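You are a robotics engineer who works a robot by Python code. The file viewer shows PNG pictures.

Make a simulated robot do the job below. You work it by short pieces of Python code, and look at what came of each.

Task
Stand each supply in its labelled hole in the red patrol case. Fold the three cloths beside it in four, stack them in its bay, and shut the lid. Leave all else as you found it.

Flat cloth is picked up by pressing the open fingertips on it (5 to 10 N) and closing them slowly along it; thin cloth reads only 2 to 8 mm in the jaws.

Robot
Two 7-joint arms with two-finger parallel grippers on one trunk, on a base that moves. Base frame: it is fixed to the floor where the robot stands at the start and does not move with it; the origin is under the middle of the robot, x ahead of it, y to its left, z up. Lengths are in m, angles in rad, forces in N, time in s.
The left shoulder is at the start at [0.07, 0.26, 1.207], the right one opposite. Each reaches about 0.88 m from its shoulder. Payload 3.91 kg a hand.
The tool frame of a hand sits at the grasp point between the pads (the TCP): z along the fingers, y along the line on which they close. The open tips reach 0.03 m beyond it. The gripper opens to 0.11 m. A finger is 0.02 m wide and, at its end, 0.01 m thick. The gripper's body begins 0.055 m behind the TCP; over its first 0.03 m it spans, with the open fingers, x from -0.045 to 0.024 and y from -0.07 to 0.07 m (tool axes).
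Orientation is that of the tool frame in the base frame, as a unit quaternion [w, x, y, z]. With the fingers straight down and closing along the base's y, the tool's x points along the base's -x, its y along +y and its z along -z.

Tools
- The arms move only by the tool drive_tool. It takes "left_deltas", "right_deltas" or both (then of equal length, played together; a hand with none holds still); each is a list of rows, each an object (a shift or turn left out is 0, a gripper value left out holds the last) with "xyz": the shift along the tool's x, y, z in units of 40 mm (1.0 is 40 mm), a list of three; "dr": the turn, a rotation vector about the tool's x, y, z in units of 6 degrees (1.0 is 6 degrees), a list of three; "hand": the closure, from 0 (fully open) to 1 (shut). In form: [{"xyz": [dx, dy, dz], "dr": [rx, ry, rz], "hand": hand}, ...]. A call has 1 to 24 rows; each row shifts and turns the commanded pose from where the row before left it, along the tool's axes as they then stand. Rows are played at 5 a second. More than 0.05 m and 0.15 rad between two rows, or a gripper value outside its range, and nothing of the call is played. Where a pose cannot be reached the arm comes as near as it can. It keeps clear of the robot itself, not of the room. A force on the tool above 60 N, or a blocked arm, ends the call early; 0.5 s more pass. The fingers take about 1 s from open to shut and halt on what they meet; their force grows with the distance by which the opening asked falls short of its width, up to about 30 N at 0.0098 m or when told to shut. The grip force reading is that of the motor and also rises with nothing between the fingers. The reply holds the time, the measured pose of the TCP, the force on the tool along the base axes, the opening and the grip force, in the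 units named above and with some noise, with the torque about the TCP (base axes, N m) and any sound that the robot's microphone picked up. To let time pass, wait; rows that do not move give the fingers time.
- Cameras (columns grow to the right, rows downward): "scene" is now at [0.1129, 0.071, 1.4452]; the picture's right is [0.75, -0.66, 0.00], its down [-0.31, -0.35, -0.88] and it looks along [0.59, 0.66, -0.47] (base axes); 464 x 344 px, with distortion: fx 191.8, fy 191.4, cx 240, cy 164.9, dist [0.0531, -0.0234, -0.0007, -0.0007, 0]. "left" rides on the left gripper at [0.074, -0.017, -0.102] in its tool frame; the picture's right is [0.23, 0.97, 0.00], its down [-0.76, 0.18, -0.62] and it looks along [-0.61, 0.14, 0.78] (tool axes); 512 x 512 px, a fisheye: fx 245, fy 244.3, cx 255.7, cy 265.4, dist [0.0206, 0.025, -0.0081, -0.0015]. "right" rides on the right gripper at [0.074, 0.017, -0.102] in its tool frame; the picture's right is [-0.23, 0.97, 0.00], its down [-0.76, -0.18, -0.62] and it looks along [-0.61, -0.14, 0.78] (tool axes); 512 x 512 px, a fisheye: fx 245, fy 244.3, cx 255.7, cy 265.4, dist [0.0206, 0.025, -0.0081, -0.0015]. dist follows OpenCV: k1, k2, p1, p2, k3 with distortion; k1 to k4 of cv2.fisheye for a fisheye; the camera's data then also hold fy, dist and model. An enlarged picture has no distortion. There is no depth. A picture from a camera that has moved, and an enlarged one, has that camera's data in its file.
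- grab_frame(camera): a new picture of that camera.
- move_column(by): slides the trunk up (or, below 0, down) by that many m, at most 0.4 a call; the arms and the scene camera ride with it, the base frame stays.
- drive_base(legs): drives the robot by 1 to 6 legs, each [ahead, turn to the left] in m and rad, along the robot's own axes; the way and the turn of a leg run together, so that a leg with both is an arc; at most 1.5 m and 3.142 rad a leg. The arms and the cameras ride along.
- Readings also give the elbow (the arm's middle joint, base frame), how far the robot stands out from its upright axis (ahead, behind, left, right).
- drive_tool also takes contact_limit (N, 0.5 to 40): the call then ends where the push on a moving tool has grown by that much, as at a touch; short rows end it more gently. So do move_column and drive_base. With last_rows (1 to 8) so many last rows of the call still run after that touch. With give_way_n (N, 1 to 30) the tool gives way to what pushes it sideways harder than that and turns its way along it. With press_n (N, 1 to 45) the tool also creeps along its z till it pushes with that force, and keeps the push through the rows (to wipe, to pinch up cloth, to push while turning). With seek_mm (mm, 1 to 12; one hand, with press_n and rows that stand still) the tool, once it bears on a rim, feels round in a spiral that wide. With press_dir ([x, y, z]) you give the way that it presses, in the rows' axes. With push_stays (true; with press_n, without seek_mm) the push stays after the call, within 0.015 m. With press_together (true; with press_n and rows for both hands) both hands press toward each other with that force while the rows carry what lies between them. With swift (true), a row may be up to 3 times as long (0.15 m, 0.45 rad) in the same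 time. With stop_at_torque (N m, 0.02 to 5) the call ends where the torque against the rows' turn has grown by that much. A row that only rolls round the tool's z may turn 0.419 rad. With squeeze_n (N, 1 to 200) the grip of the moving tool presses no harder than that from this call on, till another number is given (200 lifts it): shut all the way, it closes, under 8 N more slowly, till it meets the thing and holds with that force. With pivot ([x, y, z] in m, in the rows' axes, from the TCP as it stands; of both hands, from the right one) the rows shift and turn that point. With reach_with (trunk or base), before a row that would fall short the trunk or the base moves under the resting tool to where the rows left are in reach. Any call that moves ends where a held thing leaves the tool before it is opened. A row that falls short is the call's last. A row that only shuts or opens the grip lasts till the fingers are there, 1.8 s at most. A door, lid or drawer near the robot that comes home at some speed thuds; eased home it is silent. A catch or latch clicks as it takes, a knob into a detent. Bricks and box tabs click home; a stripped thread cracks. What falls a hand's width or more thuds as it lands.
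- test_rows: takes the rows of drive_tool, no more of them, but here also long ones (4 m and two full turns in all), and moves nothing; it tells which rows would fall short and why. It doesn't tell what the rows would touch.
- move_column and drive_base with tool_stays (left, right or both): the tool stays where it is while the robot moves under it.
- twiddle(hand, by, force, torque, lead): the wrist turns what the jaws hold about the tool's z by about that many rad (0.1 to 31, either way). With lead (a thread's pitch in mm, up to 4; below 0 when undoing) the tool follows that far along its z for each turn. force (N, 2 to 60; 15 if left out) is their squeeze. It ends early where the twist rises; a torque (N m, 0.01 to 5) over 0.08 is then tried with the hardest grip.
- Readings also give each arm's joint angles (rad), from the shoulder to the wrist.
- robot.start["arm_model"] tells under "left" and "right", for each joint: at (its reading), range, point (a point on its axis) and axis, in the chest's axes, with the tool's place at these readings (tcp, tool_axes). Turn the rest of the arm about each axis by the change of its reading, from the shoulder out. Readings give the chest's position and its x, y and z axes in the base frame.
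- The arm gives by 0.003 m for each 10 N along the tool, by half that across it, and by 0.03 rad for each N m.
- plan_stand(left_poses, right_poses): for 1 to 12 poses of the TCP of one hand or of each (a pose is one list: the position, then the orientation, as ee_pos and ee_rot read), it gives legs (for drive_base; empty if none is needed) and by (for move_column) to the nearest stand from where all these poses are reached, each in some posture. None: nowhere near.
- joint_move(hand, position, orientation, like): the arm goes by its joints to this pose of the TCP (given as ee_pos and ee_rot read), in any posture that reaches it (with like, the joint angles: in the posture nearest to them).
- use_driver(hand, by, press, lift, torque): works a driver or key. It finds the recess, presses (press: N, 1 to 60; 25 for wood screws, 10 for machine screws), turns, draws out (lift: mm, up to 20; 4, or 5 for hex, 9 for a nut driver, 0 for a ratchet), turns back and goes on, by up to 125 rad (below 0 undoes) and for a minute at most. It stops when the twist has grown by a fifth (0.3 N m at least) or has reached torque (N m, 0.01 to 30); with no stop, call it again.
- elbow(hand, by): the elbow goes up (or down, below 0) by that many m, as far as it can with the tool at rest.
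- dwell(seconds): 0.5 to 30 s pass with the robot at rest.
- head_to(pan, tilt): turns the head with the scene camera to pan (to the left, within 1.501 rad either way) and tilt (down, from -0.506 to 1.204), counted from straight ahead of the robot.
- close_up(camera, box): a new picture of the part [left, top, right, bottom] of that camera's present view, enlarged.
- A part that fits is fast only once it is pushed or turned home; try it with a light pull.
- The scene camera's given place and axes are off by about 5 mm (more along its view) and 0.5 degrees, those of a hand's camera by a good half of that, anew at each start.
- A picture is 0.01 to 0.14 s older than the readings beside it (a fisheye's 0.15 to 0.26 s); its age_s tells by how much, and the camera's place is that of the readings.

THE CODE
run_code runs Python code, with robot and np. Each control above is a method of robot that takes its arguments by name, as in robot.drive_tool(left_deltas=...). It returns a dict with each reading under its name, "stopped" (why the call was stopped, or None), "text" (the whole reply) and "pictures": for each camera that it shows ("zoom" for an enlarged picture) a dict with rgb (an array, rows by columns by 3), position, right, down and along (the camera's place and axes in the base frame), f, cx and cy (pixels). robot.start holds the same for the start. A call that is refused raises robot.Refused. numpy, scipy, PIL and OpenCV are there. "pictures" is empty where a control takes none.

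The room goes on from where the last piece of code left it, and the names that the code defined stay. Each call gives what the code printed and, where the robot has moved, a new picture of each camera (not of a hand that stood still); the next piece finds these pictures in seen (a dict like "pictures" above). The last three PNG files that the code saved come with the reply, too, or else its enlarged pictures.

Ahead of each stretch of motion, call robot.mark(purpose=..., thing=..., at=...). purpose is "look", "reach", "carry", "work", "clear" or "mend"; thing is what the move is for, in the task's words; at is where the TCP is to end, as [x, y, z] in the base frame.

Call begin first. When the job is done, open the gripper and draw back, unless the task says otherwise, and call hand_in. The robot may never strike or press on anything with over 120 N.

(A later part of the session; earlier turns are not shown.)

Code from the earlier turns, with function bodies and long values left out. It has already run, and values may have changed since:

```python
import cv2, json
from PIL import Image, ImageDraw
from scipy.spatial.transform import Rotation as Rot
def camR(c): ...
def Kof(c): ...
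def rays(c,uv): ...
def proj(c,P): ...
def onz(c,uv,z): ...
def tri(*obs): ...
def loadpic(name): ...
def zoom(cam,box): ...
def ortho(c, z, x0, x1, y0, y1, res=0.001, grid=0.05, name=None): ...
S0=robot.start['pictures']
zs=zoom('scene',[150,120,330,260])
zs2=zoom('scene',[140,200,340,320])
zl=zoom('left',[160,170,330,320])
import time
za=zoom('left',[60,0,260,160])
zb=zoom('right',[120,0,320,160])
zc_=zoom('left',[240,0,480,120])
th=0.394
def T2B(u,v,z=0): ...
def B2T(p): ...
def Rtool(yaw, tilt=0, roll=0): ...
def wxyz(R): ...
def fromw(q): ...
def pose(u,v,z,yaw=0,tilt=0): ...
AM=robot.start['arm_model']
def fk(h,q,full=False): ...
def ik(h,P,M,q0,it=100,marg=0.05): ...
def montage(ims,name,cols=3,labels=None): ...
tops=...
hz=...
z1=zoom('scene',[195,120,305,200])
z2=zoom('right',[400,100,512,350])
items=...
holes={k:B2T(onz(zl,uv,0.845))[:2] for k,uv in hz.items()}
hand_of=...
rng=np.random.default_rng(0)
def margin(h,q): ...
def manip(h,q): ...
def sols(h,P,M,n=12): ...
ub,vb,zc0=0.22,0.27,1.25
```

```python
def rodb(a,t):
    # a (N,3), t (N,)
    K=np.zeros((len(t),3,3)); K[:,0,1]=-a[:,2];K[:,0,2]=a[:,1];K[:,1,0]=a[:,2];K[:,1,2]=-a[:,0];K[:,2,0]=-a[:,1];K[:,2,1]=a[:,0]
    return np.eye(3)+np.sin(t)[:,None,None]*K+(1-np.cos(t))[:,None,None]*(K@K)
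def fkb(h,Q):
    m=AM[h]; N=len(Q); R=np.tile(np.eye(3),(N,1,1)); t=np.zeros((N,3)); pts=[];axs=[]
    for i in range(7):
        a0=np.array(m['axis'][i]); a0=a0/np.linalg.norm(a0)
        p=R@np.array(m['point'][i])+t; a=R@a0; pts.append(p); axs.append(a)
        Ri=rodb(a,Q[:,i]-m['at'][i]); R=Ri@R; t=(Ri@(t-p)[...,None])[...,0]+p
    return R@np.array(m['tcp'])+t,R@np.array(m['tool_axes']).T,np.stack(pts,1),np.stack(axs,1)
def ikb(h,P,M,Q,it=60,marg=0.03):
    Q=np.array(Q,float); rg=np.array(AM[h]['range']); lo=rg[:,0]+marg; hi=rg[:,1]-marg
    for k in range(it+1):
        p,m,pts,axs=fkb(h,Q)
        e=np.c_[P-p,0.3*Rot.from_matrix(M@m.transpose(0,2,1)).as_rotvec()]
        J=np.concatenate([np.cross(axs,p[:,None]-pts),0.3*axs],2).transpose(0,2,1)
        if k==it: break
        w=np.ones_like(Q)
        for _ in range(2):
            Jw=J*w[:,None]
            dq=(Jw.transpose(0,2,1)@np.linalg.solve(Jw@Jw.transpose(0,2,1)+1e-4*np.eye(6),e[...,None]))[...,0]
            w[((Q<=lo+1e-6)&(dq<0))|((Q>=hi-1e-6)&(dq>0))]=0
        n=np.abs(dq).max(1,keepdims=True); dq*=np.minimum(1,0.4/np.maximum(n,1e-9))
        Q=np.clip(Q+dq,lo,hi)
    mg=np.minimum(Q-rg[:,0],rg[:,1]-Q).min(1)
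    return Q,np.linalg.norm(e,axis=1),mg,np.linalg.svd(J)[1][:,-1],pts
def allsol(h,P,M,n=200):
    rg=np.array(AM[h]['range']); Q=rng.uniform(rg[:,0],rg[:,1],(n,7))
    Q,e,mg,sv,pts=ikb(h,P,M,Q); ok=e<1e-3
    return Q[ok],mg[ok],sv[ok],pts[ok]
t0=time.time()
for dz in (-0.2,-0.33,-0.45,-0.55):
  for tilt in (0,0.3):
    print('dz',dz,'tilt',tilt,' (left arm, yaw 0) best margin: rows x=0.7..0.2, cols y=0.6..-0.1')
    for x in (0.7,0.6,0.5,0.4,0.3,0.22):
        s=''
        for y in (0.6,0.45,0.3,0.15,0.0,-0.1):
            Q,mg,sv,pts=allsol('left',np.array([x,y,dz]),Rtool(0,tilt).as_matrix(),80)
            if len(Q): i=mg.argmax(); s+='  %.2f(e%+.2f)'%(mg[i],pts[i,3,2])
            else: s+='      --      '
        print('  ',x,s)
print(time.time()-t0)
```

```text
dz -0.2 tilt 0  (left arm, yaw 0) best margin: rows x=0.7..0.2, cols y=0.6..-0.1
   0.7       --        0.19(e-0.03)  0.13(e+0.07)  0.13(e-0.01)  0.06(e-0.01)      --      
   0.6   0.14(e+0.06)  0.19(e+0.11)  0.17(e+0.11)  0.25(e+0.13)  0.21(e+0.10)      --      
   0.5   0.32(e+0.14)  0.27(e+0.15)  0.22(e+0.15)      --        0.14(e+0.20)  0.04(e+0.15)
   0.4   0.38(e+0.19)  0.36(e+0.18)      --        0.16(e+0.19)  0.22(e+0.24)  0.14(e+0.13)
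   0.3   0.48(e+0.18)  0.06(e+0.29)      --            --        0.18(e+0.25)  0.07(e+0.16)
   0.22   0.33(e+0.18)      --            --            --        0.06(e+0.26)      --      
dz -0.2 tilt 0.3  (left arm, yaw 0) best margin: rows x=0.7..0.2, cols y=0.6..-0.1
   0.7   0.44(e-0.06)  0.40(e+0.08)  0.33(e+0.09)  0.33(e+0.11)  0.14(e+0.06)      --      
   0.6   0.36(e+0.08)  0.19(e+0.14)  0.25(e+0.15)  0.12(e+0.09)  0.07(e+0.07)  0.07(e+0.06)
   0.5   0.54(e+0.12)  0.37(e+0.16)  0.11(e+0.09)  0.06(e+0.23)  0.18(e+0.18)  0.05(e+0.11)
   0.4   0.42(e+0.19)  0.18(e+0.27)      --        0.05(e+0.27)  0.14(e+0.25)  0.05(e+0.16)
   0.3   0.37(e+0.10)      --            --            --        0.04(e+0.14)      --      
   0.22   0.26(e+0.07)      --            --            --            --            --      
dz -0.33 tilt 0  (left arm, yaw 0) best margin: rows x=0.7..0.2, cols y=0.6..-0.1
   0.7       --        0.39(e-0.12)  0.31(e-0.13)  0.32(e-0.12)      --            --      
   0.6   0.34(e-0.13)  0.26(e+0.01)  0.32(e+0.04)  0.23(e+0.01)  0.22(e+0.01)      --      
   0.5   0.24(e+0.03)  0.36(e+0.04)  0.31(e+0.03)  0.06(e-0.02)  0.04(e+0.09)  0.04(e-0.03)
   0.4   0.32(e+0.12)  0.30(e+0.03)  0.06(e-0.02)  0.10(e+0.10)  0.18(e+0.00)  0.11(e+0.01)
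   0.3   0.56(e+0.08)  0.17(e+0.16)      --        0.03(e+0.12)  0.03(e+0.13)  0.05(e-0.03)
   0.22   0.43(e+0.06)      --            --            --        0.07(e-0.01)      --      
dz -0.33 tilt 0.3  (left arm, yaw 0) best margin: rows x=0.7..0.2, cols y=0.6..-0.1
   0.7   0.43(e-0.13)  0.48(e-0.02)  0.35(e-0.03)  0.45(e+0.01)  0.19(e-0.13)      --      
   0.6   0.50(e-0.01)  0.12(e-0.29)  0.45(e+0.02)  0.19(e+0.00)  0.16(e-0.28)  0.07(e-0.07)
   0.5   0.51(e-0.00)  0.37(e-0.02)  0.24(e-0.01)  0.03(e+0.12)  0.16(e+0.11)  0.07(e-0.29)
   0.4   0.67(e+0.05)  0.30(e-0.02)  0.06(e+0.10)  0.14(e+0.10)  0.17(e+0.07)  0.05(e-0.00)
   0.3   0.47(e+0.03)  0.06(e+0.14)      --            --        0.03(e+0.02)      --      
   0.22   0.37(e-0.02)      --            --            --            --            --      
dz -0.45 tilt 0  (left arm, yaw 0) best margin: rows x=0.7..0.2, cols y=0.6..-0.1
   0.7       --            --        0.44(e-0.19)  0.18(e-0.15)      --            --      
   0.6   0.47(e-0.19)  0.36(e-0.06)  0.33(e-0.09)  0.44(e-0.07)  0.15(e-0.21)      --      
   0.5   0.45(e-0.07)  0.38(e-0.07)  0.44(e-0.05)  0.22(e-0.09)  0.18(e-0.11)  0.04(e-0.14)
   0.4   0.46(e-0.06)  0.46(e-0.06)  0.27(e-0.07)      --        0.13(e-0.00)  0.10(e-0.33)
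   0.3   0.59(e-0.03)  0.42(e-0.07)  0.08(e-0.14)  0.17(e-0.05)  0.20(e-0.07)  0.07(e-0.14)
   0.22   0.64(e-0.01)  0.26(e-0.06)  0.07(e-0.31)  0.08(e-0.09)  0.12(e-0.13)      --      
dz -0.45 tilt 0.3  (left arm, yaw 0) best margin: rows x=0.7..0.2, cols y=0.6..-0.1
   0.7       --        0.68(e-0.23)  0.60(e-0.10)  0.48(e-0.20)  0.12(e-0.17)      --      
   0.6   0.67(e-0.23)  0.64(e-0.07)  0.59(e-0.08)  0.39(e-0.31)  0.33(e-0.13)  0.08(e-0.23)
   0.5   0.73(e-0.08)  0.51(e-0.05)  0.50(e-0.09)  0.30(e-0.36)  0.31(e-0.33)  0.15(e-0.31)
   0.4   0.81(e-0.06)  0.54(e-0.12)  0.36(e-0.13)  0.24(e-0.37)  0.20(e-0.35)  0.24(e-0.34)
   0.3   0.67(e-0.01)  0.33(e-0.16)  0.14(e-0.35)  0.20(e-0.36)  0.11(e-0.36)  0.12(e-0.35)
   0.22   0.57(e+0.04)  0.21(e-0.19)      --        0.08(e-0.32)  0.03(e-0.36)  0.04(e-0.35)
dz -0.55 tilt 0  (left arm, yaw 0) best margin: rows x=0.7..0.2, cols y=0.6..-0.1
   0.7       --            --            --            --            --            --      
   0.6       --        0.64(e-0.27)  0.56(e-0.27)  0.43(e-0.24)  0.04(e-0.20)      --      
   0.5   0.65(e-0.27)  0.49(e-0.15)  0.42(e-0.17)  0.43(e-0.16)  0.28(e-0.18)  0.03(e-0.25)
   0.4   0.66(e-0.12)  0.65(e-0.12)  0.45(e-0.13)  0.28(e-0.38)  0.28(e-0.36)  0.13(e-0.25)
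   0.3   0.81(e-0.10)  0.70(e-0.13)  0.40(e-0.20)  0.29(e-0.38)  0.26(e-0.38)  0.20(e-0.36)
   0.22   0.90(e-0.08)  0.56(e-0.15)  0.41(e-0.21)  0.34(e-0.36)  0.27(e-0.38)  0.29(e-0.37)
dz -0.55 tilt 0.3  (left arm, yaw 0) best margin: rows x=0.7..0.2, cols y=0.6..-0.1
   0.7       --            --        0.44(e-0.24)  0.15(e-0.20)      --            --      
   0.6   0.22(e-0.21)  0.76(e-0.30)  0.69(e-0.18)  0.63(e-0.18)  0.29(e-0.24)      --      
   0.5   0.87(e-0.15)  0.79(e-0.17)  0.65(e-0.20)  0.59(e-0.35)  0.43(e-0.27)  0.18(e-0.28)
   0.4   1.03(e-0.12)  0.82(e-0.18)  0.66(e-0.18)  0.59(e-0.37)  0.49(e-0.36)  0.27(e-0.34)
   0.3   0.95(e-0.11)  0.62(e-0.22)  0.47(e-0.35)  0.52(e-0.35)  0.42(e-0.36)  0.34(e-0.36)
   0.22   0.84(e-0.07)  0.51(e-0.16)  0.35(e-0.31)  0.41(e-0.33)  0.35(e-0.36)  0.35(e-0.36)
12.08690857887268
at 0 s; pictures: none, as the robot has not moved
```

```python
def best(h,P,tilt,yaws,n=40):
    sg=1 if h=='left' else -1
    rg=np.array(AM[h]['range']); N=n*len(yaws)
    Q=rng.uniform(rg[:,0],rg[:,1],(N,7)); Y=np.repeat(yaws,n)
    M=np.repeat(np.array([Rtool(y,tilt).as_matrix() for y in yaws]),n,0)
    Q,e,mg,sv,pts=ikb(h,P,M,Q,40); ok=(e<1e-3)&(sg*pts[:,3,1]>0.2)
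    if not ok.any(): return None
    sc=np.where(ok,np.minimum(mg,sv*5),-1); i=sc.argmax()
    return sc[i],Y[i],Q[i],pts[i,3]
for ub,vb,zc0 in [(0.2,0.29,1.37),(0.22,0.47,1.37)]:
    print('stand',ub,vb,zc0)
    for k in items:
      for h in ('left','right'):
        res=[]
        for uv in (items[k],holes[k]):
            res.append(best(h,np.array([uv[0]-ub,uv[1]-vb,0.89-zc0]),0.2,np.arange(-1.2,1.21,0.4)))
        if all(res): print('  ',k,h,*['| %.2f yaw %.1f q %s'%(r[0],r[1],np.round(r[2],1)) for r in res])
```

```text
stand 0.2 0.29 1.37
   saline right | 0.41 yaw 1.2 q [ 0.7  1.  -1.4  2.1 -1.1 -0.6  1.2] | 0.37 yaw 0.0 q [ 0.8 -0.  -0.6  0.8 -1.  -1.2  1.4]
   swabs right | 0.62 yaw 1.2 q [ 1.3  0.6 -1.9  1.6 -0.8 -0.2  1.3] | 0.52 yaw 1.2 q [ 1.3  0.2 -2.   1.5 -0.8 -0.2  1.7]
   sun right | 0.49 yaw 0.4 q [ 1.4  0.5 -2.1  1.2 -0.8 -0.1  2. ] | 0.36 yaw 1.2 q [ 1.3 -0.  -2.   1.3 -0.9 -0.2  1.7]
   glucose left | 0.38 yaw -1.2 q [ 1.2 -0.  -2.   1.8 -1.  -0.5  2.1] | 0.40 yaw -0.8 q [ 1.2 -0.  -1.8  1.1 -1.  -0.2  1.8]
   glucose right | 0.44 yaw 0.8 q [ 1.3  0.1 -2.1  1.9 -1.  -0.6  2.5] | 0.40 yaw 0.8 q [ 1.3 -0.  -2.   1.2 -0.9 -0.2  1.9]
   crepe left | 0.25 yaw -0.8 q [ 0.1  0.1 -1.1  2.   0.1 -1.8  0.2] | 0.37 yaw -0.4 q [ 0.8 -0.  -0.5  0.8 -1.  -1.1  1. ]
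stand 0.22 0.47 1.37
   saline right | 0.64 yaw 1.2 q [ 0.9  1.4 -1.6  1.9 -0.7 -0.2  0.7] | 0.50 yaw 0.4 q [ 1.4  0.4 -2.1  1.2 -0.8 -0.   2. ]
   plasters right | 0.63 yaw 1.2 q [ 1.   1.1 -1.7  1.9 -0.8 -0.3  1. ] | 0.56 yaw 1.2 q [ 1.3  0.3 -2.   1.4 -0.8 -0.1  1.5]
   swabs right | 0.65 yaw 0.8 q [ 1.2  1.  -1.8  1.6 -0.8 -0.2  1.3] | 0.58 yaw 1.2 q [ 1.3  0.7 -2.   1.8 -0.8 -0.3  1.4]
   sun right | 0.50 yaw -0.4 q [ 0.5  0.1  0.2  1.2  0.8 -1.5 -0.6] | 0.57 yaw 1.2 q [ 1.3  0.4 -1.9  1.7 -0.9 -0.3  1.5]
   glucose right | 0.37 yaw 1.2 q [ 1.1  0.7 -2.   2.1 -0.9 -0.6  1.6] | 0.53 yaw 1.2 q [ 1.3  0.5 -1.8  1.5 -0.9 -0.2  1.3]
   crepe right | 0.18 yaw 1.2 q [-0.4  0.2 -0.4  2.3  0.7 -1.8 -1.5] | 0.44 yaw 0.4 q [ 1.3  0.1 -2.   1.  -0.9 -0.1  2.1]
   gauze right | 0.33 yaw 1.2 q [ 1.3  0.  -2.2  2.  -0.9 -0.6  2.2] | 0.46 yaw 0.8 q [ 1.3  0.3 -2.   1.1 -0.8 -0.   1.6]
   balm right | 0.25 yaw 1.2 q [-0.1  0.  -1.   2.  -0.1 -1.8 -0.2] | 0.60 yaw 1.2 q [ 1.3  0.6 -1.9  1.5 -0.9 -0.1  1.2]
at 0 s; pictures: none, as the robot has not moved
```

```python
qnat=np.array([1.3,0.5,-2.0,1.5,-0.85,-0.2,1.5])
from scipy.interpolate import RegularGridInterpolator
t0=time.time()
xs_=np.arange(0.15,0.76,0.05); ys_=np.arange(-0.8,0.26,0.07); zs_=[-0.38,-0.46,-0.54]; tl_=[0.0,0.25]
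SC=np.zeros((len(xs_),len(ys_),len(zs_),len(tl_))); YW=SC.copy()
yaws=np.arange(-0.8,1.61,0.4)
for it_,tilt in enumerate(tl_):
  Ms=np.array([Rtool(y,tilt).as_matrix() for y in yaws])
  for iz,z in enumerate(zs_):
    G=np.array([[x,y,z] for x in xs_ for y in ys_]); n=4
    P=np.repeat(G,len(yaws)*n,0); M=np.tile(np.repeat(Ms,n,0),(len(G),1,1))
    Q=qnat+rng.normal(0,0.3,(len(P),7))
    Q,e,mg,sv,pts=ikb('right',P,M,Q,25)
    sc=np.where((e<1e-3)&(Q[:,2]<-1.0)&(Q[:,4]<-0.2),np.minimum(mg,sv*5),0).reshape(len(xs_),len(ys_),-1)
    SC[:,:,iz,it_]=sc.max(2); YW[:,:,iz,it_]=yaws[sc.argmax(2)//n]
print(time.time()-t0)
for iz in range(3):
  for it_ in range(2):
    print('dz',zs_[iz],'tilt',tl_[it_]); print('     ',' '.join('%5.2f'%y for y in ys_[::-1]))
    for ix in range(len(xs_))[::-1]: print('%.2f '%xs_[ix],' '.join('%5.2f'%s if s>0 else '  -  ' for s in SC[ix,::-1,iz,it_]))
```

```text
0.43  0.37  0.37  0.41  0.40  0.41  0.32  0.06   -  
0.45    -     -    0.09  0.26  0.39  0.44  0.40  0.41  0.37  0.38  0.36  0.38  0.40  0.40  0.26   -  
0.40    -     -    0.09  0.25  0.38  0.35  0.40  0.36  0.37  0.34  0.36  0.38  0.37  0.39  0.37  0.14
0.35    -     -    0.07  0.21  0.33  0.34  0.24  0.20  0.21  0.28  0.37  0.33  0.36  0.37  0.39  0.23
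0.30    -     -    0.03  0.13  0.28  0.20  0.10  0.05  0.06  0.13  0.26  0.33  0.33  0.37  0.36  0.32
0.25    -     -     -    0.09  0.19  0.08   -     -     -     -    0.14  0.32  0.48  0.50  0.47  0.39
0.20    -     -     -     -    0.07   -     -     -     -     -    0.04  0.23  0.44  0.60  0.49  0.43
0.15    -     -     -     -     -     -     -     -     -     -     -    0.17  0.39  0.62  0.60  0.47
dz -0.38 tilt 0.25
       0.25  0.18  0.11  0.04 -0.03 -0.10 -0.17 -0.24 -0.31 -0.38 -0.45 -0.52 -0.59 -0.66 -0.73 -0.80
0.75    -     -     -     -     -     -    0.10  0.10  0.12  0.09   -     -     -     -     -     -  
0.70    -     -     -     -    0.21  0.29  0.37  0.40  0.38  0.34  0.23  0.16   -     -     -     -  
0.65    -     -     -    0.19  0.39  0.48  0.48  0.50  0.48  0.50  0.46  0.38  0.24   -     -     -  
0.60    -     -    0.10  0.33  0.50  0.55  0.54  0.53  0.53  0.57  0.54  0.52  0.42  0.26   -     -  
0.55    -     -    0.21  0.40  0.51  0.57  0.49  0.53  0.56  0.57  0.56  0.55  0.50  0.42  0.22   -  
0.50    -    0.05  0.26  0.43  0.52  0.56  0.56  0.54  0.50  0.56  0.56  0.59  0.54  0.49  0.37  0.12
0.45    -    0.09  0.28  0.43  0.53  0.52  0.50  0.55  0.51  0.54  0.57  0.58  0.58  0.56  0.48  0.29
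0.40    -    0.10  0.27  0.43  0.52  0.44  0.38  0.36  0.42  0.45  0.54  0.59  0.59  0.61  0.54  0.39
0.35    -    0.08  0.25  0.40  0.39  0.28  0.22  0.22  0.26  0.36  0.48  0.55  0.63  0.63  0.58  0.47
0.30    -    0.05  0.17  0.33  0.26  0.14  0.08  0.07  0.12  0.22  0.38  0.51  0.65  0.63  0.61  0.52
0.25    -     -    0.13  0.21  0.14  0.03   -     -     -    0.11  0.27  0.46  0.58  0.61  0.65  0.56
0.20    -     -    0.03  0.11  0.05   -     -     -     -     -    0.18  0.38  0.57  0.64  0.61  0.59
0.15    -     -     -     -     -     -     -     -     -     -    0.12  0.33  0.54  0.61  0.60  0.57
dz -0.46 tilt 0.0
       0.25  0.18  0.11  0.04 -0.03 -0.10 -0.17 -0.24 -0.31 -0.38 -0.45 -0.52 -0.59 -0.66 -0.73 -0.80
0.75    -     -     -     -     -     -     -     -     -     -     -     -     -     -     -     -  
0.70    -     -     -     -     -     -     -     -     -     -     -     -     -     -     -     -  
0.65    -     -     -     -     -    0.11  0.22  0.25  0.25  0.22  0.09   -     -     -     -     -  
0.60    -     -     -     -    0.20  0.36  0.41  0.43  0.43  0.40  0.35  0.24   -     -     -     -  
0.55    -     -     -    0.13  0.33  0.45  0.40  0.48  0.47  0.49  0.48  0.40  0.28   -     -     -  
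0.50    -     -     -    0.22  0.38  0.44  0.46  0.45  0.48  0.48  0.50  0.51  0.42  0.26   -     -  
0.45    -     -    0.07  0.24  0.30  0.38  0.44  0.46  0.45  0.46  0.51  0.53  0.52  0.39  0.20   -  
0.40    -     -    0.10  0.24  0.39  0.38  0.35  0.43  0.46  0.48  0.52  0.54  0.56  0.49  0.33  0.04
0.35    -     -    0.09  0.21  0.33  0.40  0.40  0.39  0.41  0.46  0.53  0.55  0.58  0.55  0.42  0.20
0.30    -     -    0.05  0.16  0.30  0.26  0.30  0.26  0.27  0.34  0.44  0.59  0.62  0.60  0.49  0.30
0.25    -     -     -    0.11  0.24  0.29  0.19  0.15  0.16  0.22  0.34  0.49  0.65  0.64  0.54  0.37
0.20    -    0.03   -    0.04  0.13  0.19  0.09  0.05  0.07  0.14  0.26  0.41  0.60  0.63  0.57  0.43
0.15    -    0.03   -     -    0.03  0.04   -     -     -    0.08  0.20  0.36  0.54  0.61  0.59  0.47
dz -0.46 tilt 0.25
       0.25  0.18  0.11  0.04 -0.03 -0.10 -0.17 -0.24 -0.31 -0.38 -0.45 -0.52 -0.59 -0.66 -0.73 -0.80
0.75    -     -     -     -     -     -     -     -     -     -     -     -     -     -     -     -  
0.70    -     -     -     -     -    0.15  0.24  0.27  0.29  0.24  0.08   -     -     -     -     -  
0.65    -     -     -    0.03  0.30  0.40  0.46  0.48  0.48  0.44  0.39  0.30  0.09   -     -     -  
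0.60    -     -    0.03  0.27  0.46  0.55  0.56  0.59  0.59  0.57  0.52  0.46  0.35  0.08   -     -  
0.55    -     -    0.16  0.38  0.53  0.59  0.62  0.63  0.61  0.63  0.59  0.57  0.48  0.34  0.07   -  
0.50    -     -    0.24  0.42  0.58  0.61  0.60  0.61  0.60  0.65  0.63  0.63  0.56  0.48  0.29   -  
0.45    -    0.06  0.27  0.44  0.56  0.54  0.59  0.63  0.63  0.60  0.67  0.67  0.64  0.56  0.43  0.21
0.40    -    0.10  0.26  0.42  0.54  0.55  0.56  0.55  0.53  0.61  0.60  0.67  0.66  0.61  0.51  0.34
0.35    -    0.07  0.28  0.42  0.51  0.47  0.42  0.41  0.45  0.47  0.55  0.68  0.66  0.65  0.57  0.43
0.30    -    0.06  0.24  0.38  0.45  0.35  0.29  0.28  0.33  0.41  0.50  0.60  0.64  0.64  0.59  0.49
0.25    -    0.04  0.19  0.27  0.35  0.24  0.18  0.17  0.22  0.31  0.45  0.62  0.63  0.61  0.59  0.53
0.20    -    0.03  0.11  0.18  0.27  0.15  0.09  0.09  0.13  0.23  0.37  0.55  0.63  0.58  0.58  0.51
0.15   0.03  0.03  0.03  0.11  0.17  0.11  0.06  0.03  0.08  0.18  0.32  0.49  0.59  0.54  0.43  0.25
dz -0.54 tilt 0.0
       0.25  0.18  0.11  0.04 -0.03 -0.10 -0.17 -0.24 -0.31 -0.38 -0.45 -0.52 -0.59 -0.66 -0.73 -0.80
0.75    -     -     -     -     -     -     -     -     -     -     -     -     -     -     -     -  
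0.70    -     -     -     -     -     -     -     -     -     -     -     -     -     -     -     -  
0.65    -     -     -     -     -     -     -     -     -     -     -     -     -     -     -     -  
0.60    -     -     -     -     -    0.19  0.29  0.32  0.33  0.27  0.20   -     -     -     -     -  
0.55    -     -     -     -    0.25  0.40  0.45  0.48  0.47  0.44  0.39  0.28  0.10   -     -     -  
0.50    -     -     -    0.18  0.36  0.49  0.49  0.54  0.55  0.56  0.51  0.44  0.32  0.09   -     -  
0.45    -     -    0.05  0.24  0.40  0.47  0.48  0.51  0.56  0.59  0.60  0.54  0.44  0.30   -     -  
0.40    -     -    0.08  0.26  0.40  0.47  0.46  0.50  0.55  0.61  0.64  0.61  0.53  0.41  0.21   -  
0.35    -     -    0.11  0.26  0.39  0.44  0.44  0.49  0.56  0.60  0.66  0.66  0.59  0.49  0.34   -  
0.30    -     -    0.09  0.23  0.36  0.34  0.43  0.45  0.46  0.52  0.59  0.67  0.64  0.55  0.42  0.15
0.25    -    0.03  0.07  0.19  0.31  0.35  0.35  0.35  0.37  0.44  0.52  0.62  0.67  0.60  0.48  0.26
0.20    -    0.03  0.03  0.14  0.22  0.24  0.29  0.26  0.28  0.36  0.46  0.56  0.64  0.62  0.52  0.33
0.15    -    0.03   -    0.07  0.25  0.19  0.21  0.16  0.19  0.29  0.41  0.51  0.59  0.63  0.55  0.38
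dz -0.54 tilt 0.25
       0.25  0.18  0.11  0.04 -0.03 -0.10 -0.17 -0.24 -0.31 -0.38 -0.45 -0.52 -0.59 -0.66 -0.73 -0.80
0.75    -     -     -     -     -     -     -     -     -     -     -     -     -     -     -     -  
0.70    -     -     -     -     -     -     -     -     -     -     -     -     -     -     -     -  
0.65    -     -     -     -    0.03  0.21  0.32  0.35  0.34  0.31  0.22   -     -     -     -     -  
0.60    -     -     -    0.10  0.34  0.45  0.50  0.52  0.52  0.48  0.43  0.33  0.13   -     -     -  
0.55    -     -    0.03  0.31  0.49  0.58  0.60  0.63  0.62  0.60  0.56  0.49  0.38  0.11   -     -  
0.50    -     -    0.18  0.38  0.56  0.63  0.63  0.66  0.67  0.66  0.65  0.59  0.50  0.36  0.04   -  
0.45    -    0.03  0.25  0.43  0.60  0.64  0.60  0.67  0.66  0.66  0.66  0.66  0.59  0.48  0.31   -  
0.40    -    0.05  0.27  0.43  0.60  0.62  0.59  0.67  0.65  0.65  0.66  0.68  0.65  0.55  0.42  0.05
0.35    -    0.07  0.30  0.44  0.58  0.58  0.58  0.52  0.65  0.67  0.66  0.67  0.66  0.60  0.51  0.29
0.30    -    0.11  0.28  0.45  0.51  0.47  0.49  0.52  0.51  0.58  0.61  0.67  0.64  0.64  0.56  0.39
0.25    -    0.06  0.27  0.39  0.42  0.39  0.39  0.42  0.45  0.54  0.62  0.63  0.60  0.61  0.33   -  
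0.20   0.03  0.08  0.22  0.32  0.33  0.28  0.30  0.35  0.38  0.47  0.59  0.63  0.63  0.24  0.38   -  
0.15   0.03  0.08  0.38  0.32  0.24  0.24  0.23  0.28  0.33   -     -    0.62  0.63  0.09   -    0.04
at 0 s; pictures: none, as the robot has not moved
```

```python
robot.mark(purpose='look',thing='the way to the patrol case',at=list(robot.start['right_ee_pos']))
r=robot.head_to(pan=1.5,tilt=0.45)
print(r['text'])
```

```text
time_s: 1.4
left_ee_pos: [0.3441, 0.5282, 1.1552]
left_ee_rot: [0.0, 0.0, 1.0, 0.0]
left_force: [0.3, 0.0, 0.2]
left_ft_torque: [0.01, 0.03, 0.0]
left_opening: 0.11
left_finger_force: 0.1
left_joint angles: [0.016, 2.269, 0.012, 2.035, -1.237, 0.627, 2.142]
left_elbow: [0.097, 0.55, 1.451]
right_ee_pos: [0.4487, 0.0871, 1.1843]
right_ee_rot: [0.0, 0.0, 1.0, 0.0]
right_force: [-0.1, 0.0, -0.1]
right_ft_torque: [-0.01, -0.01, 0.0]
right_opening: 0.11
right_finger_force: 0.2
right_joint angles: [2.515, -0.264, -2.114, 1.48, -0.764, 0.965, -2.812]
right_elbow: [0.293, -0.136, 1.488]
trunk travel left (down, up): [-0.717, 0.223]
robot x, y, heading: [-0.0023, 0.0015, 0.003]
stands out: [0.5, 0.28, 0.63, 0.33]
chest position: [0.0002, 0.0004, 1.2073]
chest axes: [[1.0, 0.0, -0.0001], [0.0, 1.0, -0.0003], [0.0001, 0.0003, 1.0]]
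head pan, tilt: [1.497, 0.452]
at 1 s; pictures: scene
```

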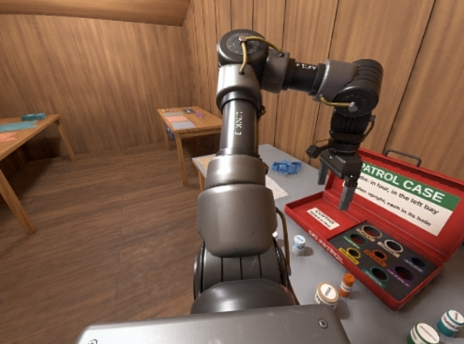

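```python
def show(r,keys=None):
    for k in (keys or ['stopped','time_s','left_ee_pos','left_force','left_opening','right_ee_pos','right_force','right_opening','left_joint angles','right_joint angles','robot x, y, heading','chest position']):
        print(k,r.get(k))
robot.mark(purpose='reach',thing='supplies and patrol case',at=list(T2B(0.23+0.449,0.47+0.087,1.384)))
r=robot.move_column(by=0.2); 
r=robot.drive_base(legs=[[0,1.51],[0.523,0],[0,-1.116]])
print(r['text'])
r=robot.head_to(pan=-0.3,tilt=0.95)
ST=r
```

```text
time_s: 14.2
left_ee_pos: [0.1516, 1.1431, 1.3551]
left_ee_rot: [0.0, -0.198, 0.98, -0.001]
left_force: [0.2, 0.2, 0.0]
left_ft_torque: [-0.02, 0.02, 0.0]
left_opening: 0.11
left_finger_force: 0.1
left_joint angles: [0.016, 2.269, 0.012, 2.033, -1.239, 0.627, 2.14]
left_elbow: [-0.084, 1.067, 1.651]
right_ee_pos: [0.419, 0.7763, 1.3848]
right_ee_rot: [0.0, -0.198, 0.98, -0.001]
right_force: [-0.3, -0.2, -0.2]
right_ft_torque: [0.03, -0.04, 0.0]
right_opening: 0.11
right_finger_force: 0.2
right_joint angles: [2.515, -0.264, -2.114, 1.48, -0.766, 0.967, -2.813]
right_elbow: [0.363, 0.51, 1.688]
trunk travel left (down, up): [-0.917, 0.023]
robot x, y, heading: [0.043, 0.5227, 0.398]
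stands out: [0.5, 0.28, 0.63, 0.33]
chest position: [0.0389, 0.5229, 1.4075]
chest axes: [[0.9221, 0.3871, 0.0003], [-0.3871, 0.9221, -0.0009], [-0.0006, 0.0007, 1.0]]
head pan, tilt: [1.497, 0.452]
at 16 s; pictures: scene, right, left
```

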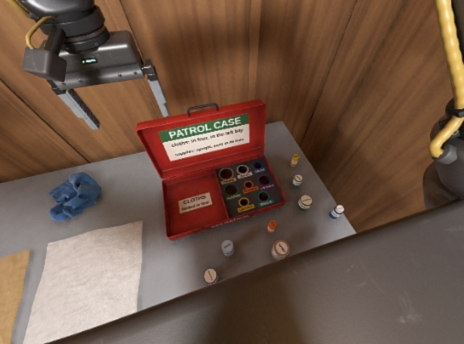

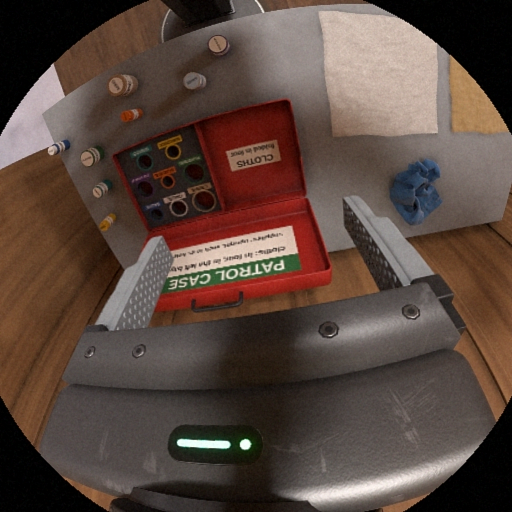

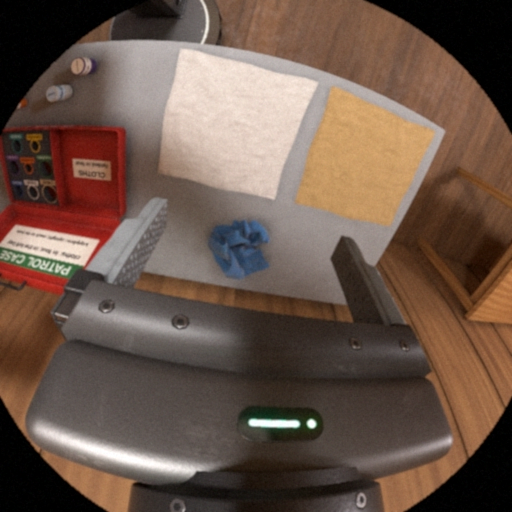

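```python
RT=Rot.from_euler('z',-th).as_matrix()   # base -> table frame
def camT(c,name=None):
    d=dict(c)
    for k in ('position','right','down','along'): d[k]=RT@np.array(c[k])
    if name: d['cam']=name
    return d
def grab(cam): return camT(robot.grab_frame(camera=cam)['pictures'][cam],cam)
def zoomT(cam,box): return camT(zoom(cam,box),cam)
def zoom_at(cam,P,half,c=None):
    c=c or grab(cam); uv=proj(c,P)[0]; H,W=c['rgb'].shape[:2]
    hw=half*W/H
    x0=np.clip(uv[0]-hw,0,W-2*hw); y0=np.clip(uv[1]-half,0,H-2*half)
    return zoomT(cam,[x0,y0,x0+2*hw,y0+2*half])
V={}
V['l0h']=camT(zl,'left'); V['r0h']=camT(z2,'right'); V['s0h']=camT(zs,'scene'); V['s0i']=camT(zs2,'scene')
cr,cl,cs=grab('right'),grab('left'),grab('scene')
V['r1'],V['l1'],V['s1']=cr,cl,cs
hc=[0.76,0.285,0.845]
V['r1h']=zoom_at('right',hc,55,cr); V['l1h']=zoom_at('left',hc,50,cl); V['s1h']=zoom_at('scene',hc,35,cs)
ims=[ortho(V[k],0.845,0.62,0.92,0.13,0.44,res=0.0007) for k in ('l0h','r0h','s0h','r1h','l1h','s1h')]
montage(ims,'m1.png')
ims=[ortho(V[k],0.81,0.35,1.15,-0.1,1.7,res=0.0015,grid=0.1,name=k+'.png') for k in ('l1','r1')]
```

```text
at 16 s; pictures: m1.png, l1.png, r1.png
```

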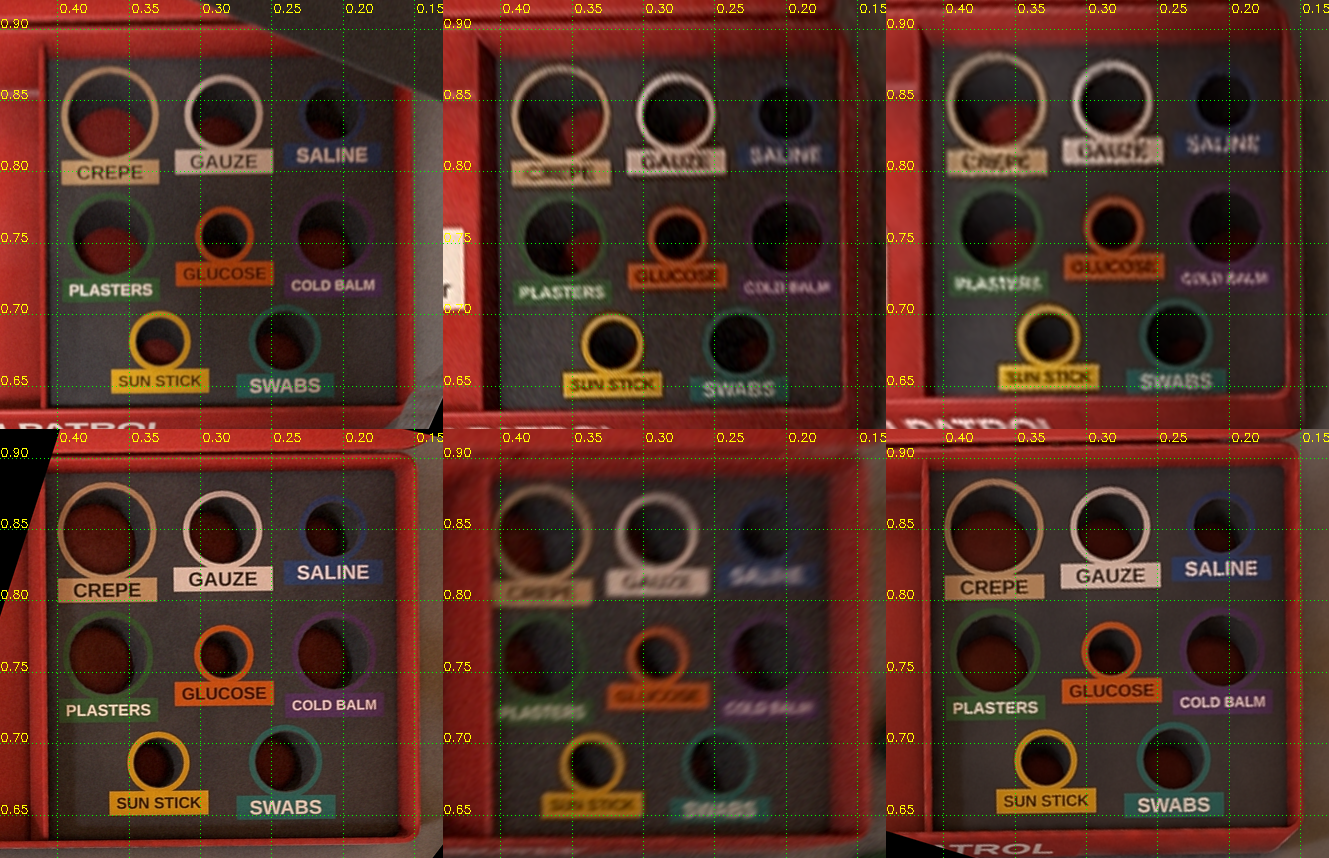

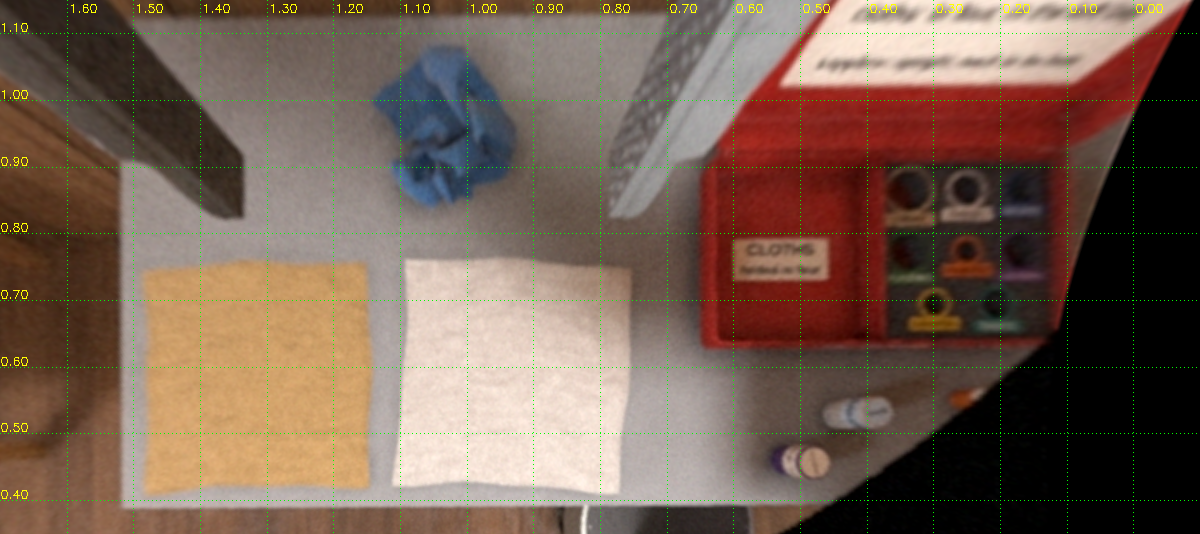

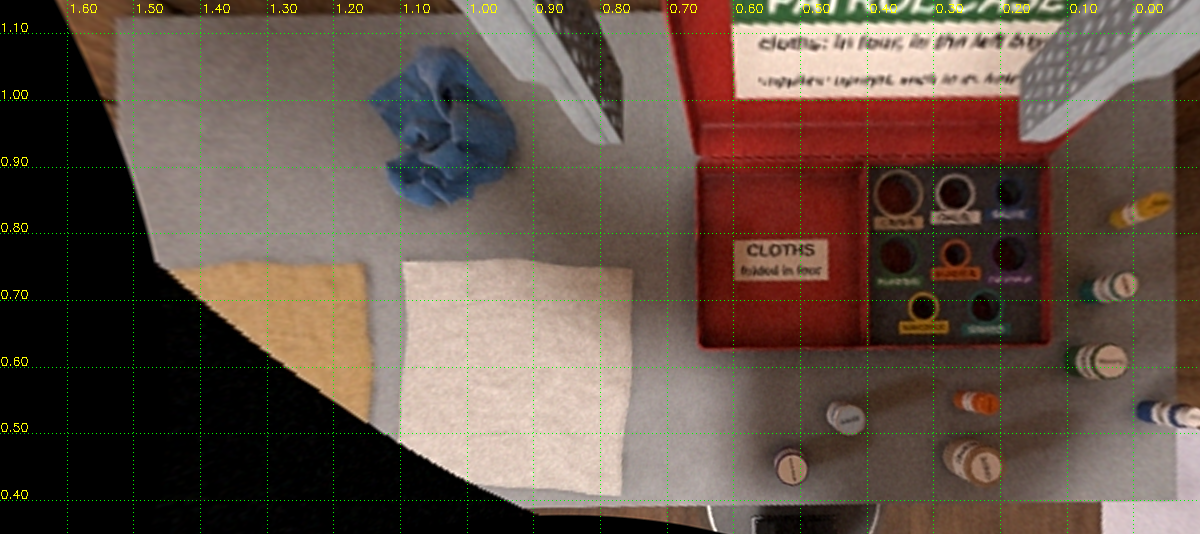

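```python
from scipy.optimize import least_squares
from scipy import ndimage as ndi
def sample(c,P):
    uv=proj(c,P.reshape(-1,3)); im=c['rgb'].astype(np.float32)
    return np.stack([ndi.map_coordinates(im[...,k],[uv[:,1],uv[:,0]],order=1,mode='nearest') for k in range(3)],-1).reshape(P.shape[:-1]+(3,))
def ring_score(c,cen,z,r,ang,dr=0.0012):
    e=np.stack([np.cos(ang),np.sin(ang),0*ang],-1); C=np.c_[cen,np.full(len(cen),z)]
    a=sample(c,C[:,None]+e*(r-dr)); b=sample(c,C[:,None]+e*(r+dr))
    return np.linalg.norm((a-b).mean(1),axis=-1)
def fit_circle(c,P,r,search=0.012,ang=None,win=0.0018):
    ang=np.linspace(0,2*np.pi,60,endpoint=False) if ang is None else ang
    g=np.arange(-search,search+1e-9,0.0008); G=np.array([[P[0]+a,P[1]+b] for a in g for b in g])
    s=ring_score(c,G,P[2],r,ang); cen=G[s.argmax()]
    e=np.stack([np.cos(ang),np.sin(ang),0*ang],-1)
    for it in range(2):
        rs=np.arange(r-win,r+win+1e-9,0.0001); C=np.r_[cen,P[2]]
        a=sample(c,C+e[:,None]*(rs[None,:,None]-0.0007)); b=sample(c,C+e[:,None]*(rs[None,:,None]+0.0007))
        d=a-b; m=d.mean((0,1)); m/=np.linalg.norm(m); sc=ndi.gaussian_filter1d(d@m,3,axis=1,mode='nearest')
        pts=cen+e[:,:2]*rs[sc.argmax(1)][:,None]
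        f=least_squares(lambda x:np.linalg.norm(pts-x[:2],axis=1)-x[2],np.r_[cen,r],loss='soft_l1',f_scale=0.0003)
        cen=f.x[:2]; r=f.x[2]
    return np.r_[cen,P[2]],r,np.median(np.abs(f.fun))
HR=dict(crepe=0.0342,gauze=0.0275,saline=0.0232,plasters=0.0313,glucose=0.0206,balm=0.0298,sun=0.0215,swabs=0.0255)
HP={k:np.r_[holes[k]+[0.005,0],0.845] for k in holes}
OBS=[]   # (landmark, view, pixel, sigma)
angH=np.linspace(-2.3,2.3,50)
def obs_holes(vn,keys=None,search=0.012,verbose=True):
    out={}
    for k in (keys or HP):
        C,r,e=fit_circle(V[vn],HP[k],HR[k],search,angH)
        out[k]=C
        if verbose: print(vn,k,np.round((C-HP[k])[:2]*1000,1),round(r*1000,1),round(e*1000,2))
        if e<0.0005 and abs(r-HR[k])<0.0012: OBS.append(('h_'+k,vn,proj(V[vn],C)[0]))
    return out
for vn in ('l0h','r0h','s0h','r1h','s1h'): obs_holes(vn)
obs_holes('l1h',['gauze','glucose','sun','swabs'])
IP={'saline':(0.533,-0.018,0.882),'plasters':(0.605,0.079,0.875),'swabs':(0.703,0.06,0.885),'sun':(0.81,0.02,0.885),'glucose':(0.551,0.258,0.883),'crepe':(0.467,0.256,0.879),'gauze':(0.53,0.436,0.882),'balm':(0.46,0.513,0.873)}
IP={k:np.array(v) for k,v in IP.items()}
for k in IP:
    V['r1'+k]=zoom_at('right',IP[k]-[0,0,0.02],30,cr); V['s1'+k]=zoom_at('scene',IP[k]-[0,0,0.02],20,cs)
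montage([cv2.resize(V['r1'+k]['rgb'],(344,344)) for k in IP]+[V['s1'+k]['rgb'][:,60:404] for k in IP],'m1.png',4)
```

```text
l0h crepe [-4.7 -0.6] 34.1 0.09
l0h gauze [-4.9  0.1] 27.4 0.1
l0h saline [-6.1 -5.7] 23.3 0.78
l0h plasters [-0.7 -4.3] 31.7 0.85
l0h glucose [-5.1 -0.5] 20.6 0.08
l0h balm [-6.2 -6.8] 29.9 0.97
l0h sun [-5.  -0.4] 21.5 0.01
l0h swabs [-4.  -0.7] 25.3 0.1
r0h crepe [-4.3 -5.9] 34.4 0.23
r0h gauze [-4.2 -6.1] 27.6 0.33
r0h saline [ -6.8 -12.1] 22.4 0.75
r0h plasters [ -0.5 -10.3] 32.4 1.23
r0h glucose [-6.1 -7.3] 20.7 0.22
r0h balm [-10.6 -11.5] 30.0 1.07
r0h sun [-7.2 -7.2] 21.6 0.19
r0h swabs [-6.1 -8.2] 25.6 0.36
s0h crepe [ 4.  -0.9] 34.9 0.3
s0h gauze [ 4.1 -2. ] 28.0 0.25
s0h saline [ 1.7 -9.5] 23.4 0.97
s0h plasters [ 8.5 -3. ] 30.8 1.6
s0h glucose [ 0.8 -2.9] 21.1 0.21
s0h balm [  2.  -10.5] 29.4 0.99
s0h sun [-1.5 -2.3] 21.9 0.22
s0h swabs [-0.3 -4.2] 25.8 0.21
r1h crepe [4.2 1.6] 34.6 0.02
r1h gauze [4.  0.9] 27.7 0.01
r1h saline [ 3.9 -0.6] 23.7 0.15
r1h plasters [7.9 6.9] 31.0 0.9
r1h glucose [ 2.1 -0. ] 20.8 0.01
r1h balm [ 4.4 -1.4] 29.5 0.19
r1h sun [0.6 0.6] 21.8 0.02
r1h swabs [ 1.8 -1.1] 25.7 0.07
s1h crepe [6.4 0.8] 34.8 0.1
s1h gauze [ 6.5 -0.3] 27.9 0.09
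s1h saline [ 4.3 -6.9] 23.1 1.08
s1h plasters [10.2  2. ] 30.6 1.01
s1h glucose [ 4.1 -1.1] 21.0 0.06
s1h balm [ 4.3 -8.2] 29.4 1.0
s1h sun [ 2.1 -0.3] 21.9 0.04
s1h swabs [ 3.6 -2.5] 25.9 0.08
l1h gauze [1.5 6.8] 28.7 0.46
l1h glucose [-0.1  6.4] 21.7 0.42
l1h sun [-1.2  7.1] 22.4 0.29
l1h swabs [0.1 5.3] 26.2 0.5
at 16 s; pictures: m1.png
```

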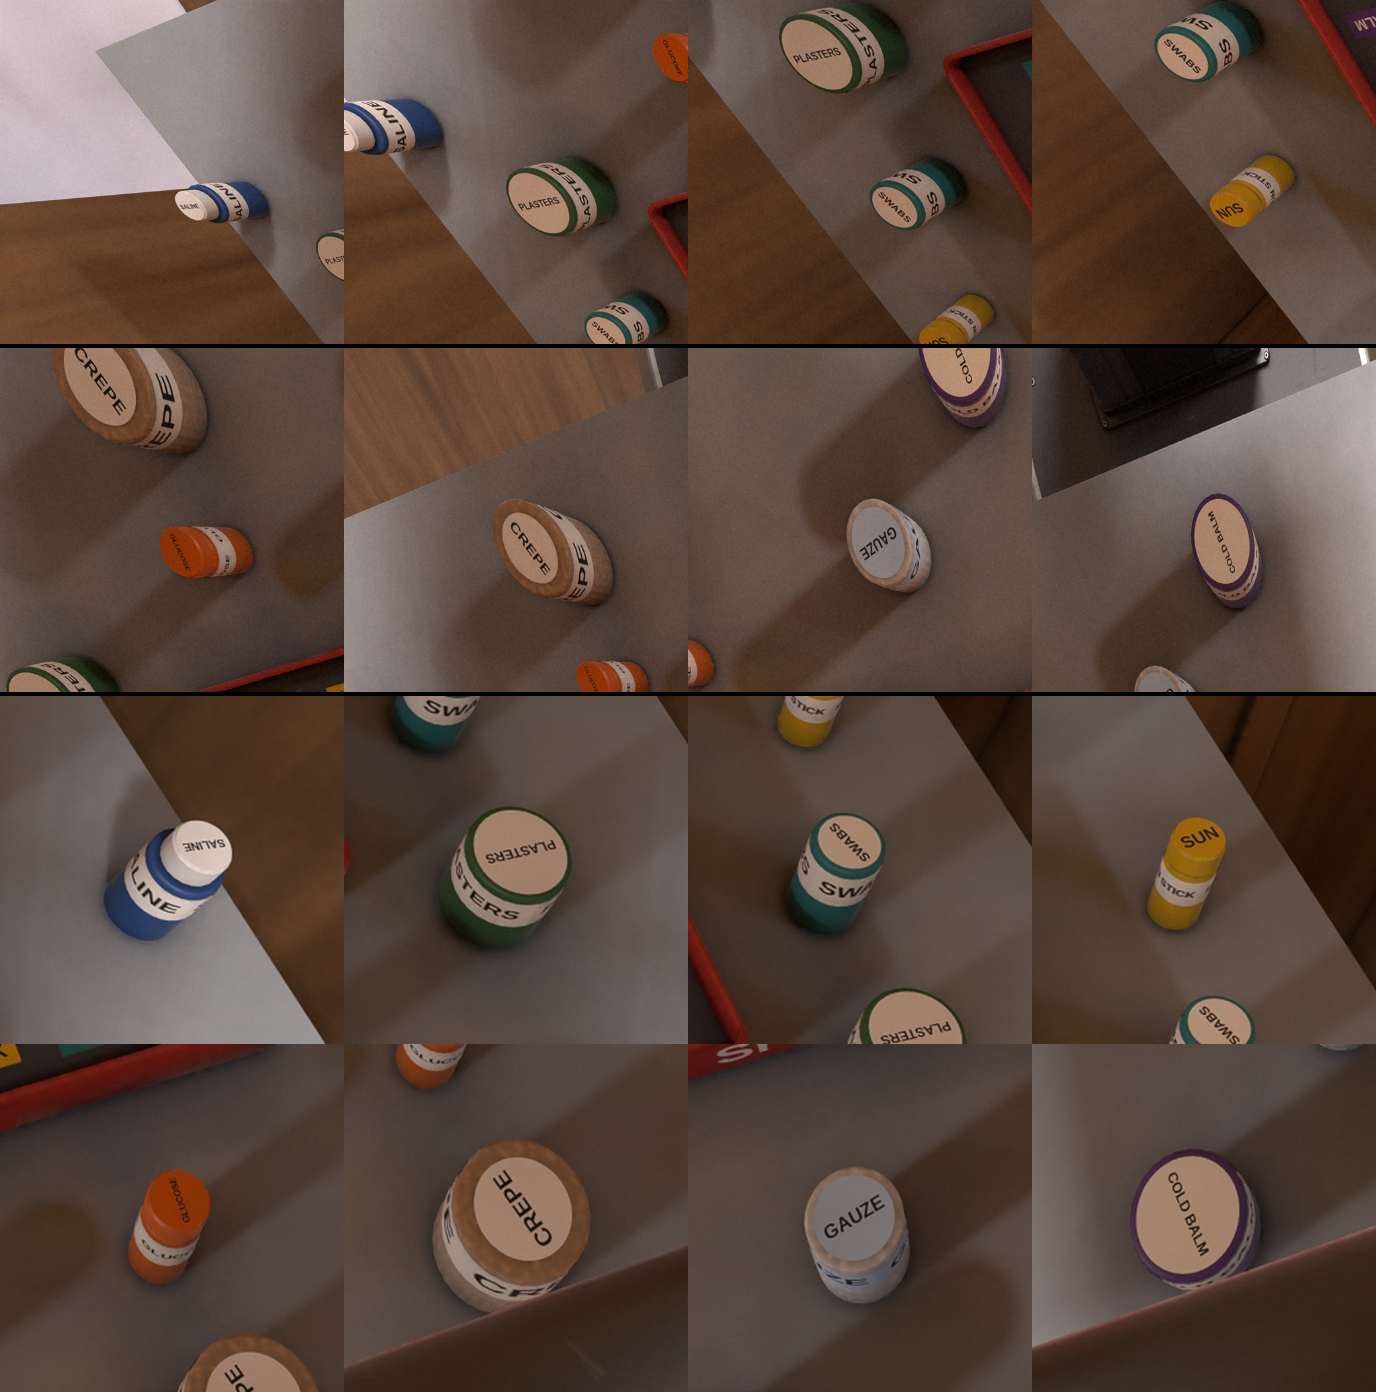

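```python
rp=dict(saline=(191,206),plasters=(195,202),swabs=(208,207),sun=(198,210),glucose=(181,205),crepe=(186,200),gauze=(190,196),balm=(190,195))
sp=dict(saline=(203,151),plasters=(176,157),swabs=(161,147),sun=(166,142),glucose=(179,153),crepe=(179,164),gauze=(168,172),balm=(156,171))
s0p=dict(saline=(401,220),plasters=(337,153),swabs=(362,108),sun=(399,71),glucose=(213,131),crepe=(184,180),gauze=(109,106),balm=(42,126))
for k in IP:
    OBS.append(('i_'+k,'r1'+k,np.array(rp[k])*512/344)); OBS.append(('i_'+k,'s1'+k,np.array(sp[k])+[60,0])); OBS.append(('i_'+k,'s0i',np.array(s0p[k],float)))
OBS.append(('i_glucose','l0h',np.array([124.,68.])))
V['r0']=camT(S0['right'],'right'); V['l0']=camT(S0['left'],'left'); V['l0a']=camT(za,'left'); V['r0b']=camT(zb,'right'); V['l0c']=camT(zc_,'left')
OBS+= [('i_crepe','l0a',np.array([429.,354.])),('i_balm','l0c',np.array([135.,297.])),('i_gauze','l0c',np.array([78.,366.])),('i_saline','r0b',np.array([481.,335.])),('i_plasters','r0h',np.array([217.,318.])),('i_crepe','r0h',np.array([334.,139.]))]
CAL={c:np.zeros(6) for c in ('left','right','scene')}
def cor(c,cal=None):
    x=(cal or CAL)[c['cam']]; R=camR(c); d=dict(c)
    d['position']=c['position']+R@x[:3]; R2=R@Rot.from_rotvec(x[3:]).as_matrix()
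    d['right'],d['down'],d['along']=R2.T; return d
LM={}
def bundle(verbose=True):
    names=sorted({o[0] for o in OBS}); cams=['left','right','scene']
    def init(n): return LM.get(n, HP[n[2:]] if n[:2]=='h_' else IP.get(n[2:]))
    x0=np.r_[np.concatenate([CAL[c] for c in cams]),np.concatenate([init(n) for n in names])]
    D=np.array([np.linalg.inv(camR(V[o[1]]))@rays(V[o[1]],o[2])[0] for o in OBS])
    Rs=np.array([camR(V[o[1]]) for o in OBS]); Ps=np.array([V[o[1]]['position'] for o in OBS])
    ci=np.array([cams.index(V[o[1]]['cam']) for o in OBS]); li=np.array([names.index(o[0]) for o in OBS])
    hi=[i for i,n in enumerate(names) if n[:2]=='h_']
    sig=np.array([0.0025]*3+[0.005]*3+[0.0025]*3+[0.005]*3+[0.004,0.004,0.008]+[0.008]*3)
    def res(x,raw=False):
        cal=x[:18].reshape(3,6); L=x[18:].reshape(-1,3)
        d=(Rs@Rot.from_rotvec(cal[ci,3:]).apply(D)[...,None])[...,0]; p=Ps+(Rs@cal[ci,:3,None])[...,0]
        w=L[li]-p; e=np.cross(w,d)
        if raw: return np.linalg.norm(e,axis=1)
        s=0.0005+0.0012*np.linalg.norm(w,axis=1)
        return np.r_[(e/s[:,None]).ravel(),x[:18]/sig,(L[hi,2]-L[hi,2].mean())/0.0002]
    f=least_squares(res,x0,loss='soft_l1',x_scale=0.001)
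    for i,c in enumerate(cams): CAL[c]=f.x[6*i:6*i+6]
    for i,n in enumerate(names): LM[n]=f.x[18+3*i:21+3*i]
    e=res(f.x,True)
    if verbose:
        for c in cams: print(c,np.round(CAL[c][:3]*1000,1),np.round(np.degrees(CAL[c][3:]),2))
        for n in names: print(n,LM[n],(li==names.index(n)).sum(),np.round(e[li==names.index(n)].max()*1000,1))
    return e
e=bundle()
for vn in sorted({o[1] for o in OBS}): print(vn,np.round(np.mean([x for x,o in zip(e,OBS) if o[1]==vn])*1000,1),end='; ')
```

```text
left [ 0.5  0.7 -2.2] [-0.11  0.1   0.13]
right [2.6 0.7 1.7] [ 0.1  -0.15  0.17]
scene [-0.6  2.1  0. ] [-0.16  0.09  0.27]
h_balm [0.7647 0.2039 0.8362] 1 0.0
h_crepe [0.8514 0.3646 0.8362] 5 0.3
h_gauze [0.852  0.2826 0.8362] 5 0.4
h_glucose [0.7639 0.2821 0.8362] 6 0.5
h_saline [0.8525 0.2045 0.8362] 1 0.0
h_sun [0.6875 0.3286 0.8362] 6 0.5
h_swabs [0.6881 0.2386 0.8362] 6 0.5
i_balm [0.46   0.52   0.8587] 4 0.9
i_crepe [0.4664 0.2593 0.8766] 5 1.8
i_gauze [0.5301 0.441  0.8706] 4 1.3
i_glucose [0.5523 0.2578 0.8816] 4 0.8
i_plasters [0.6084 0.0796 0.862 ] 4 2.1
i_saline [ 0.5327 -0.0212  0.8787] 4 1.7
i_sun [0.8259 0.0188 0.8702] 3 0.7
i_swabs [0.7143 0.0621 0.8646] 3 1.0
l0a 1.1; l0c 0.8; l0h 0.3; l1h 0.4; r0b 1.0; r0h 0.4; r1balm 0.2; r1crepe 0.5; r1gauze 0.7; r1glucose 0.1; r1h 0.1; r1plasters 0.4; r1saline 0.7; r1sun 0.4; r1swabs 0.4; s0h 0.4; s0i 1.2; s1balm 0.5; s1crepe 0.8; s1gauze 0.3; s1glucose 0.8; s1h 0.2; s1plasters 0.6; s1saline 0.5; s1sun 0.7; s1swabs 0.5;
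at 16 s; pictures: none, as the robot has not moved
```

```python
ims=[]
for k in IP:
    p=LM['i_'+k]; ims.append(ortho(cor(V['s1'+k]),p[2],p[0]-0.04,p[0]+0.04,p[1]-0.04,p[1]+0.04,res=0.00025,grid=0))
for k in IP:
    p=LM.get('h_'+k,np.array([0.7636,0.3625,0.8362])); ims.append(ortho(cor(V['r1h']),p[2],p[0]-0.04,p[0]+0.04,p[1]-0.04,p[1]+0.04,res=0.00025,grid=0))
for im in ims:
    im[:]=(255*(im/255.)**0.65).astype(np.uint8)
    for r_ in (10,20,30): 
        for a in np.linspace(0,2*np.pi,48): cv2.circle(im,(int(160+r_*4*np.cos(a)),int(160+r_*4*np.sin(a))),0,(0,255,0),1)
montage(ims,'m1.png',4)
V['r1c']=zoom_at('right',[0.7,0.75,0.8],80,cr); V['s1c']=zoom_at('scene',[0.7,0.75,0.8],60,cs); V['l1c']=zoom_at('left',[0.7,0.75,0.8],80,cl)
montage([ortho(cor(V[k]),0.80,0.6,0.9,0.45,0.9,res=0.0007) for k in ('r1c','s1c','l1c')],'m2.png',2)
```

```text
at 16 s; pictures: m1.png, m2.png
```

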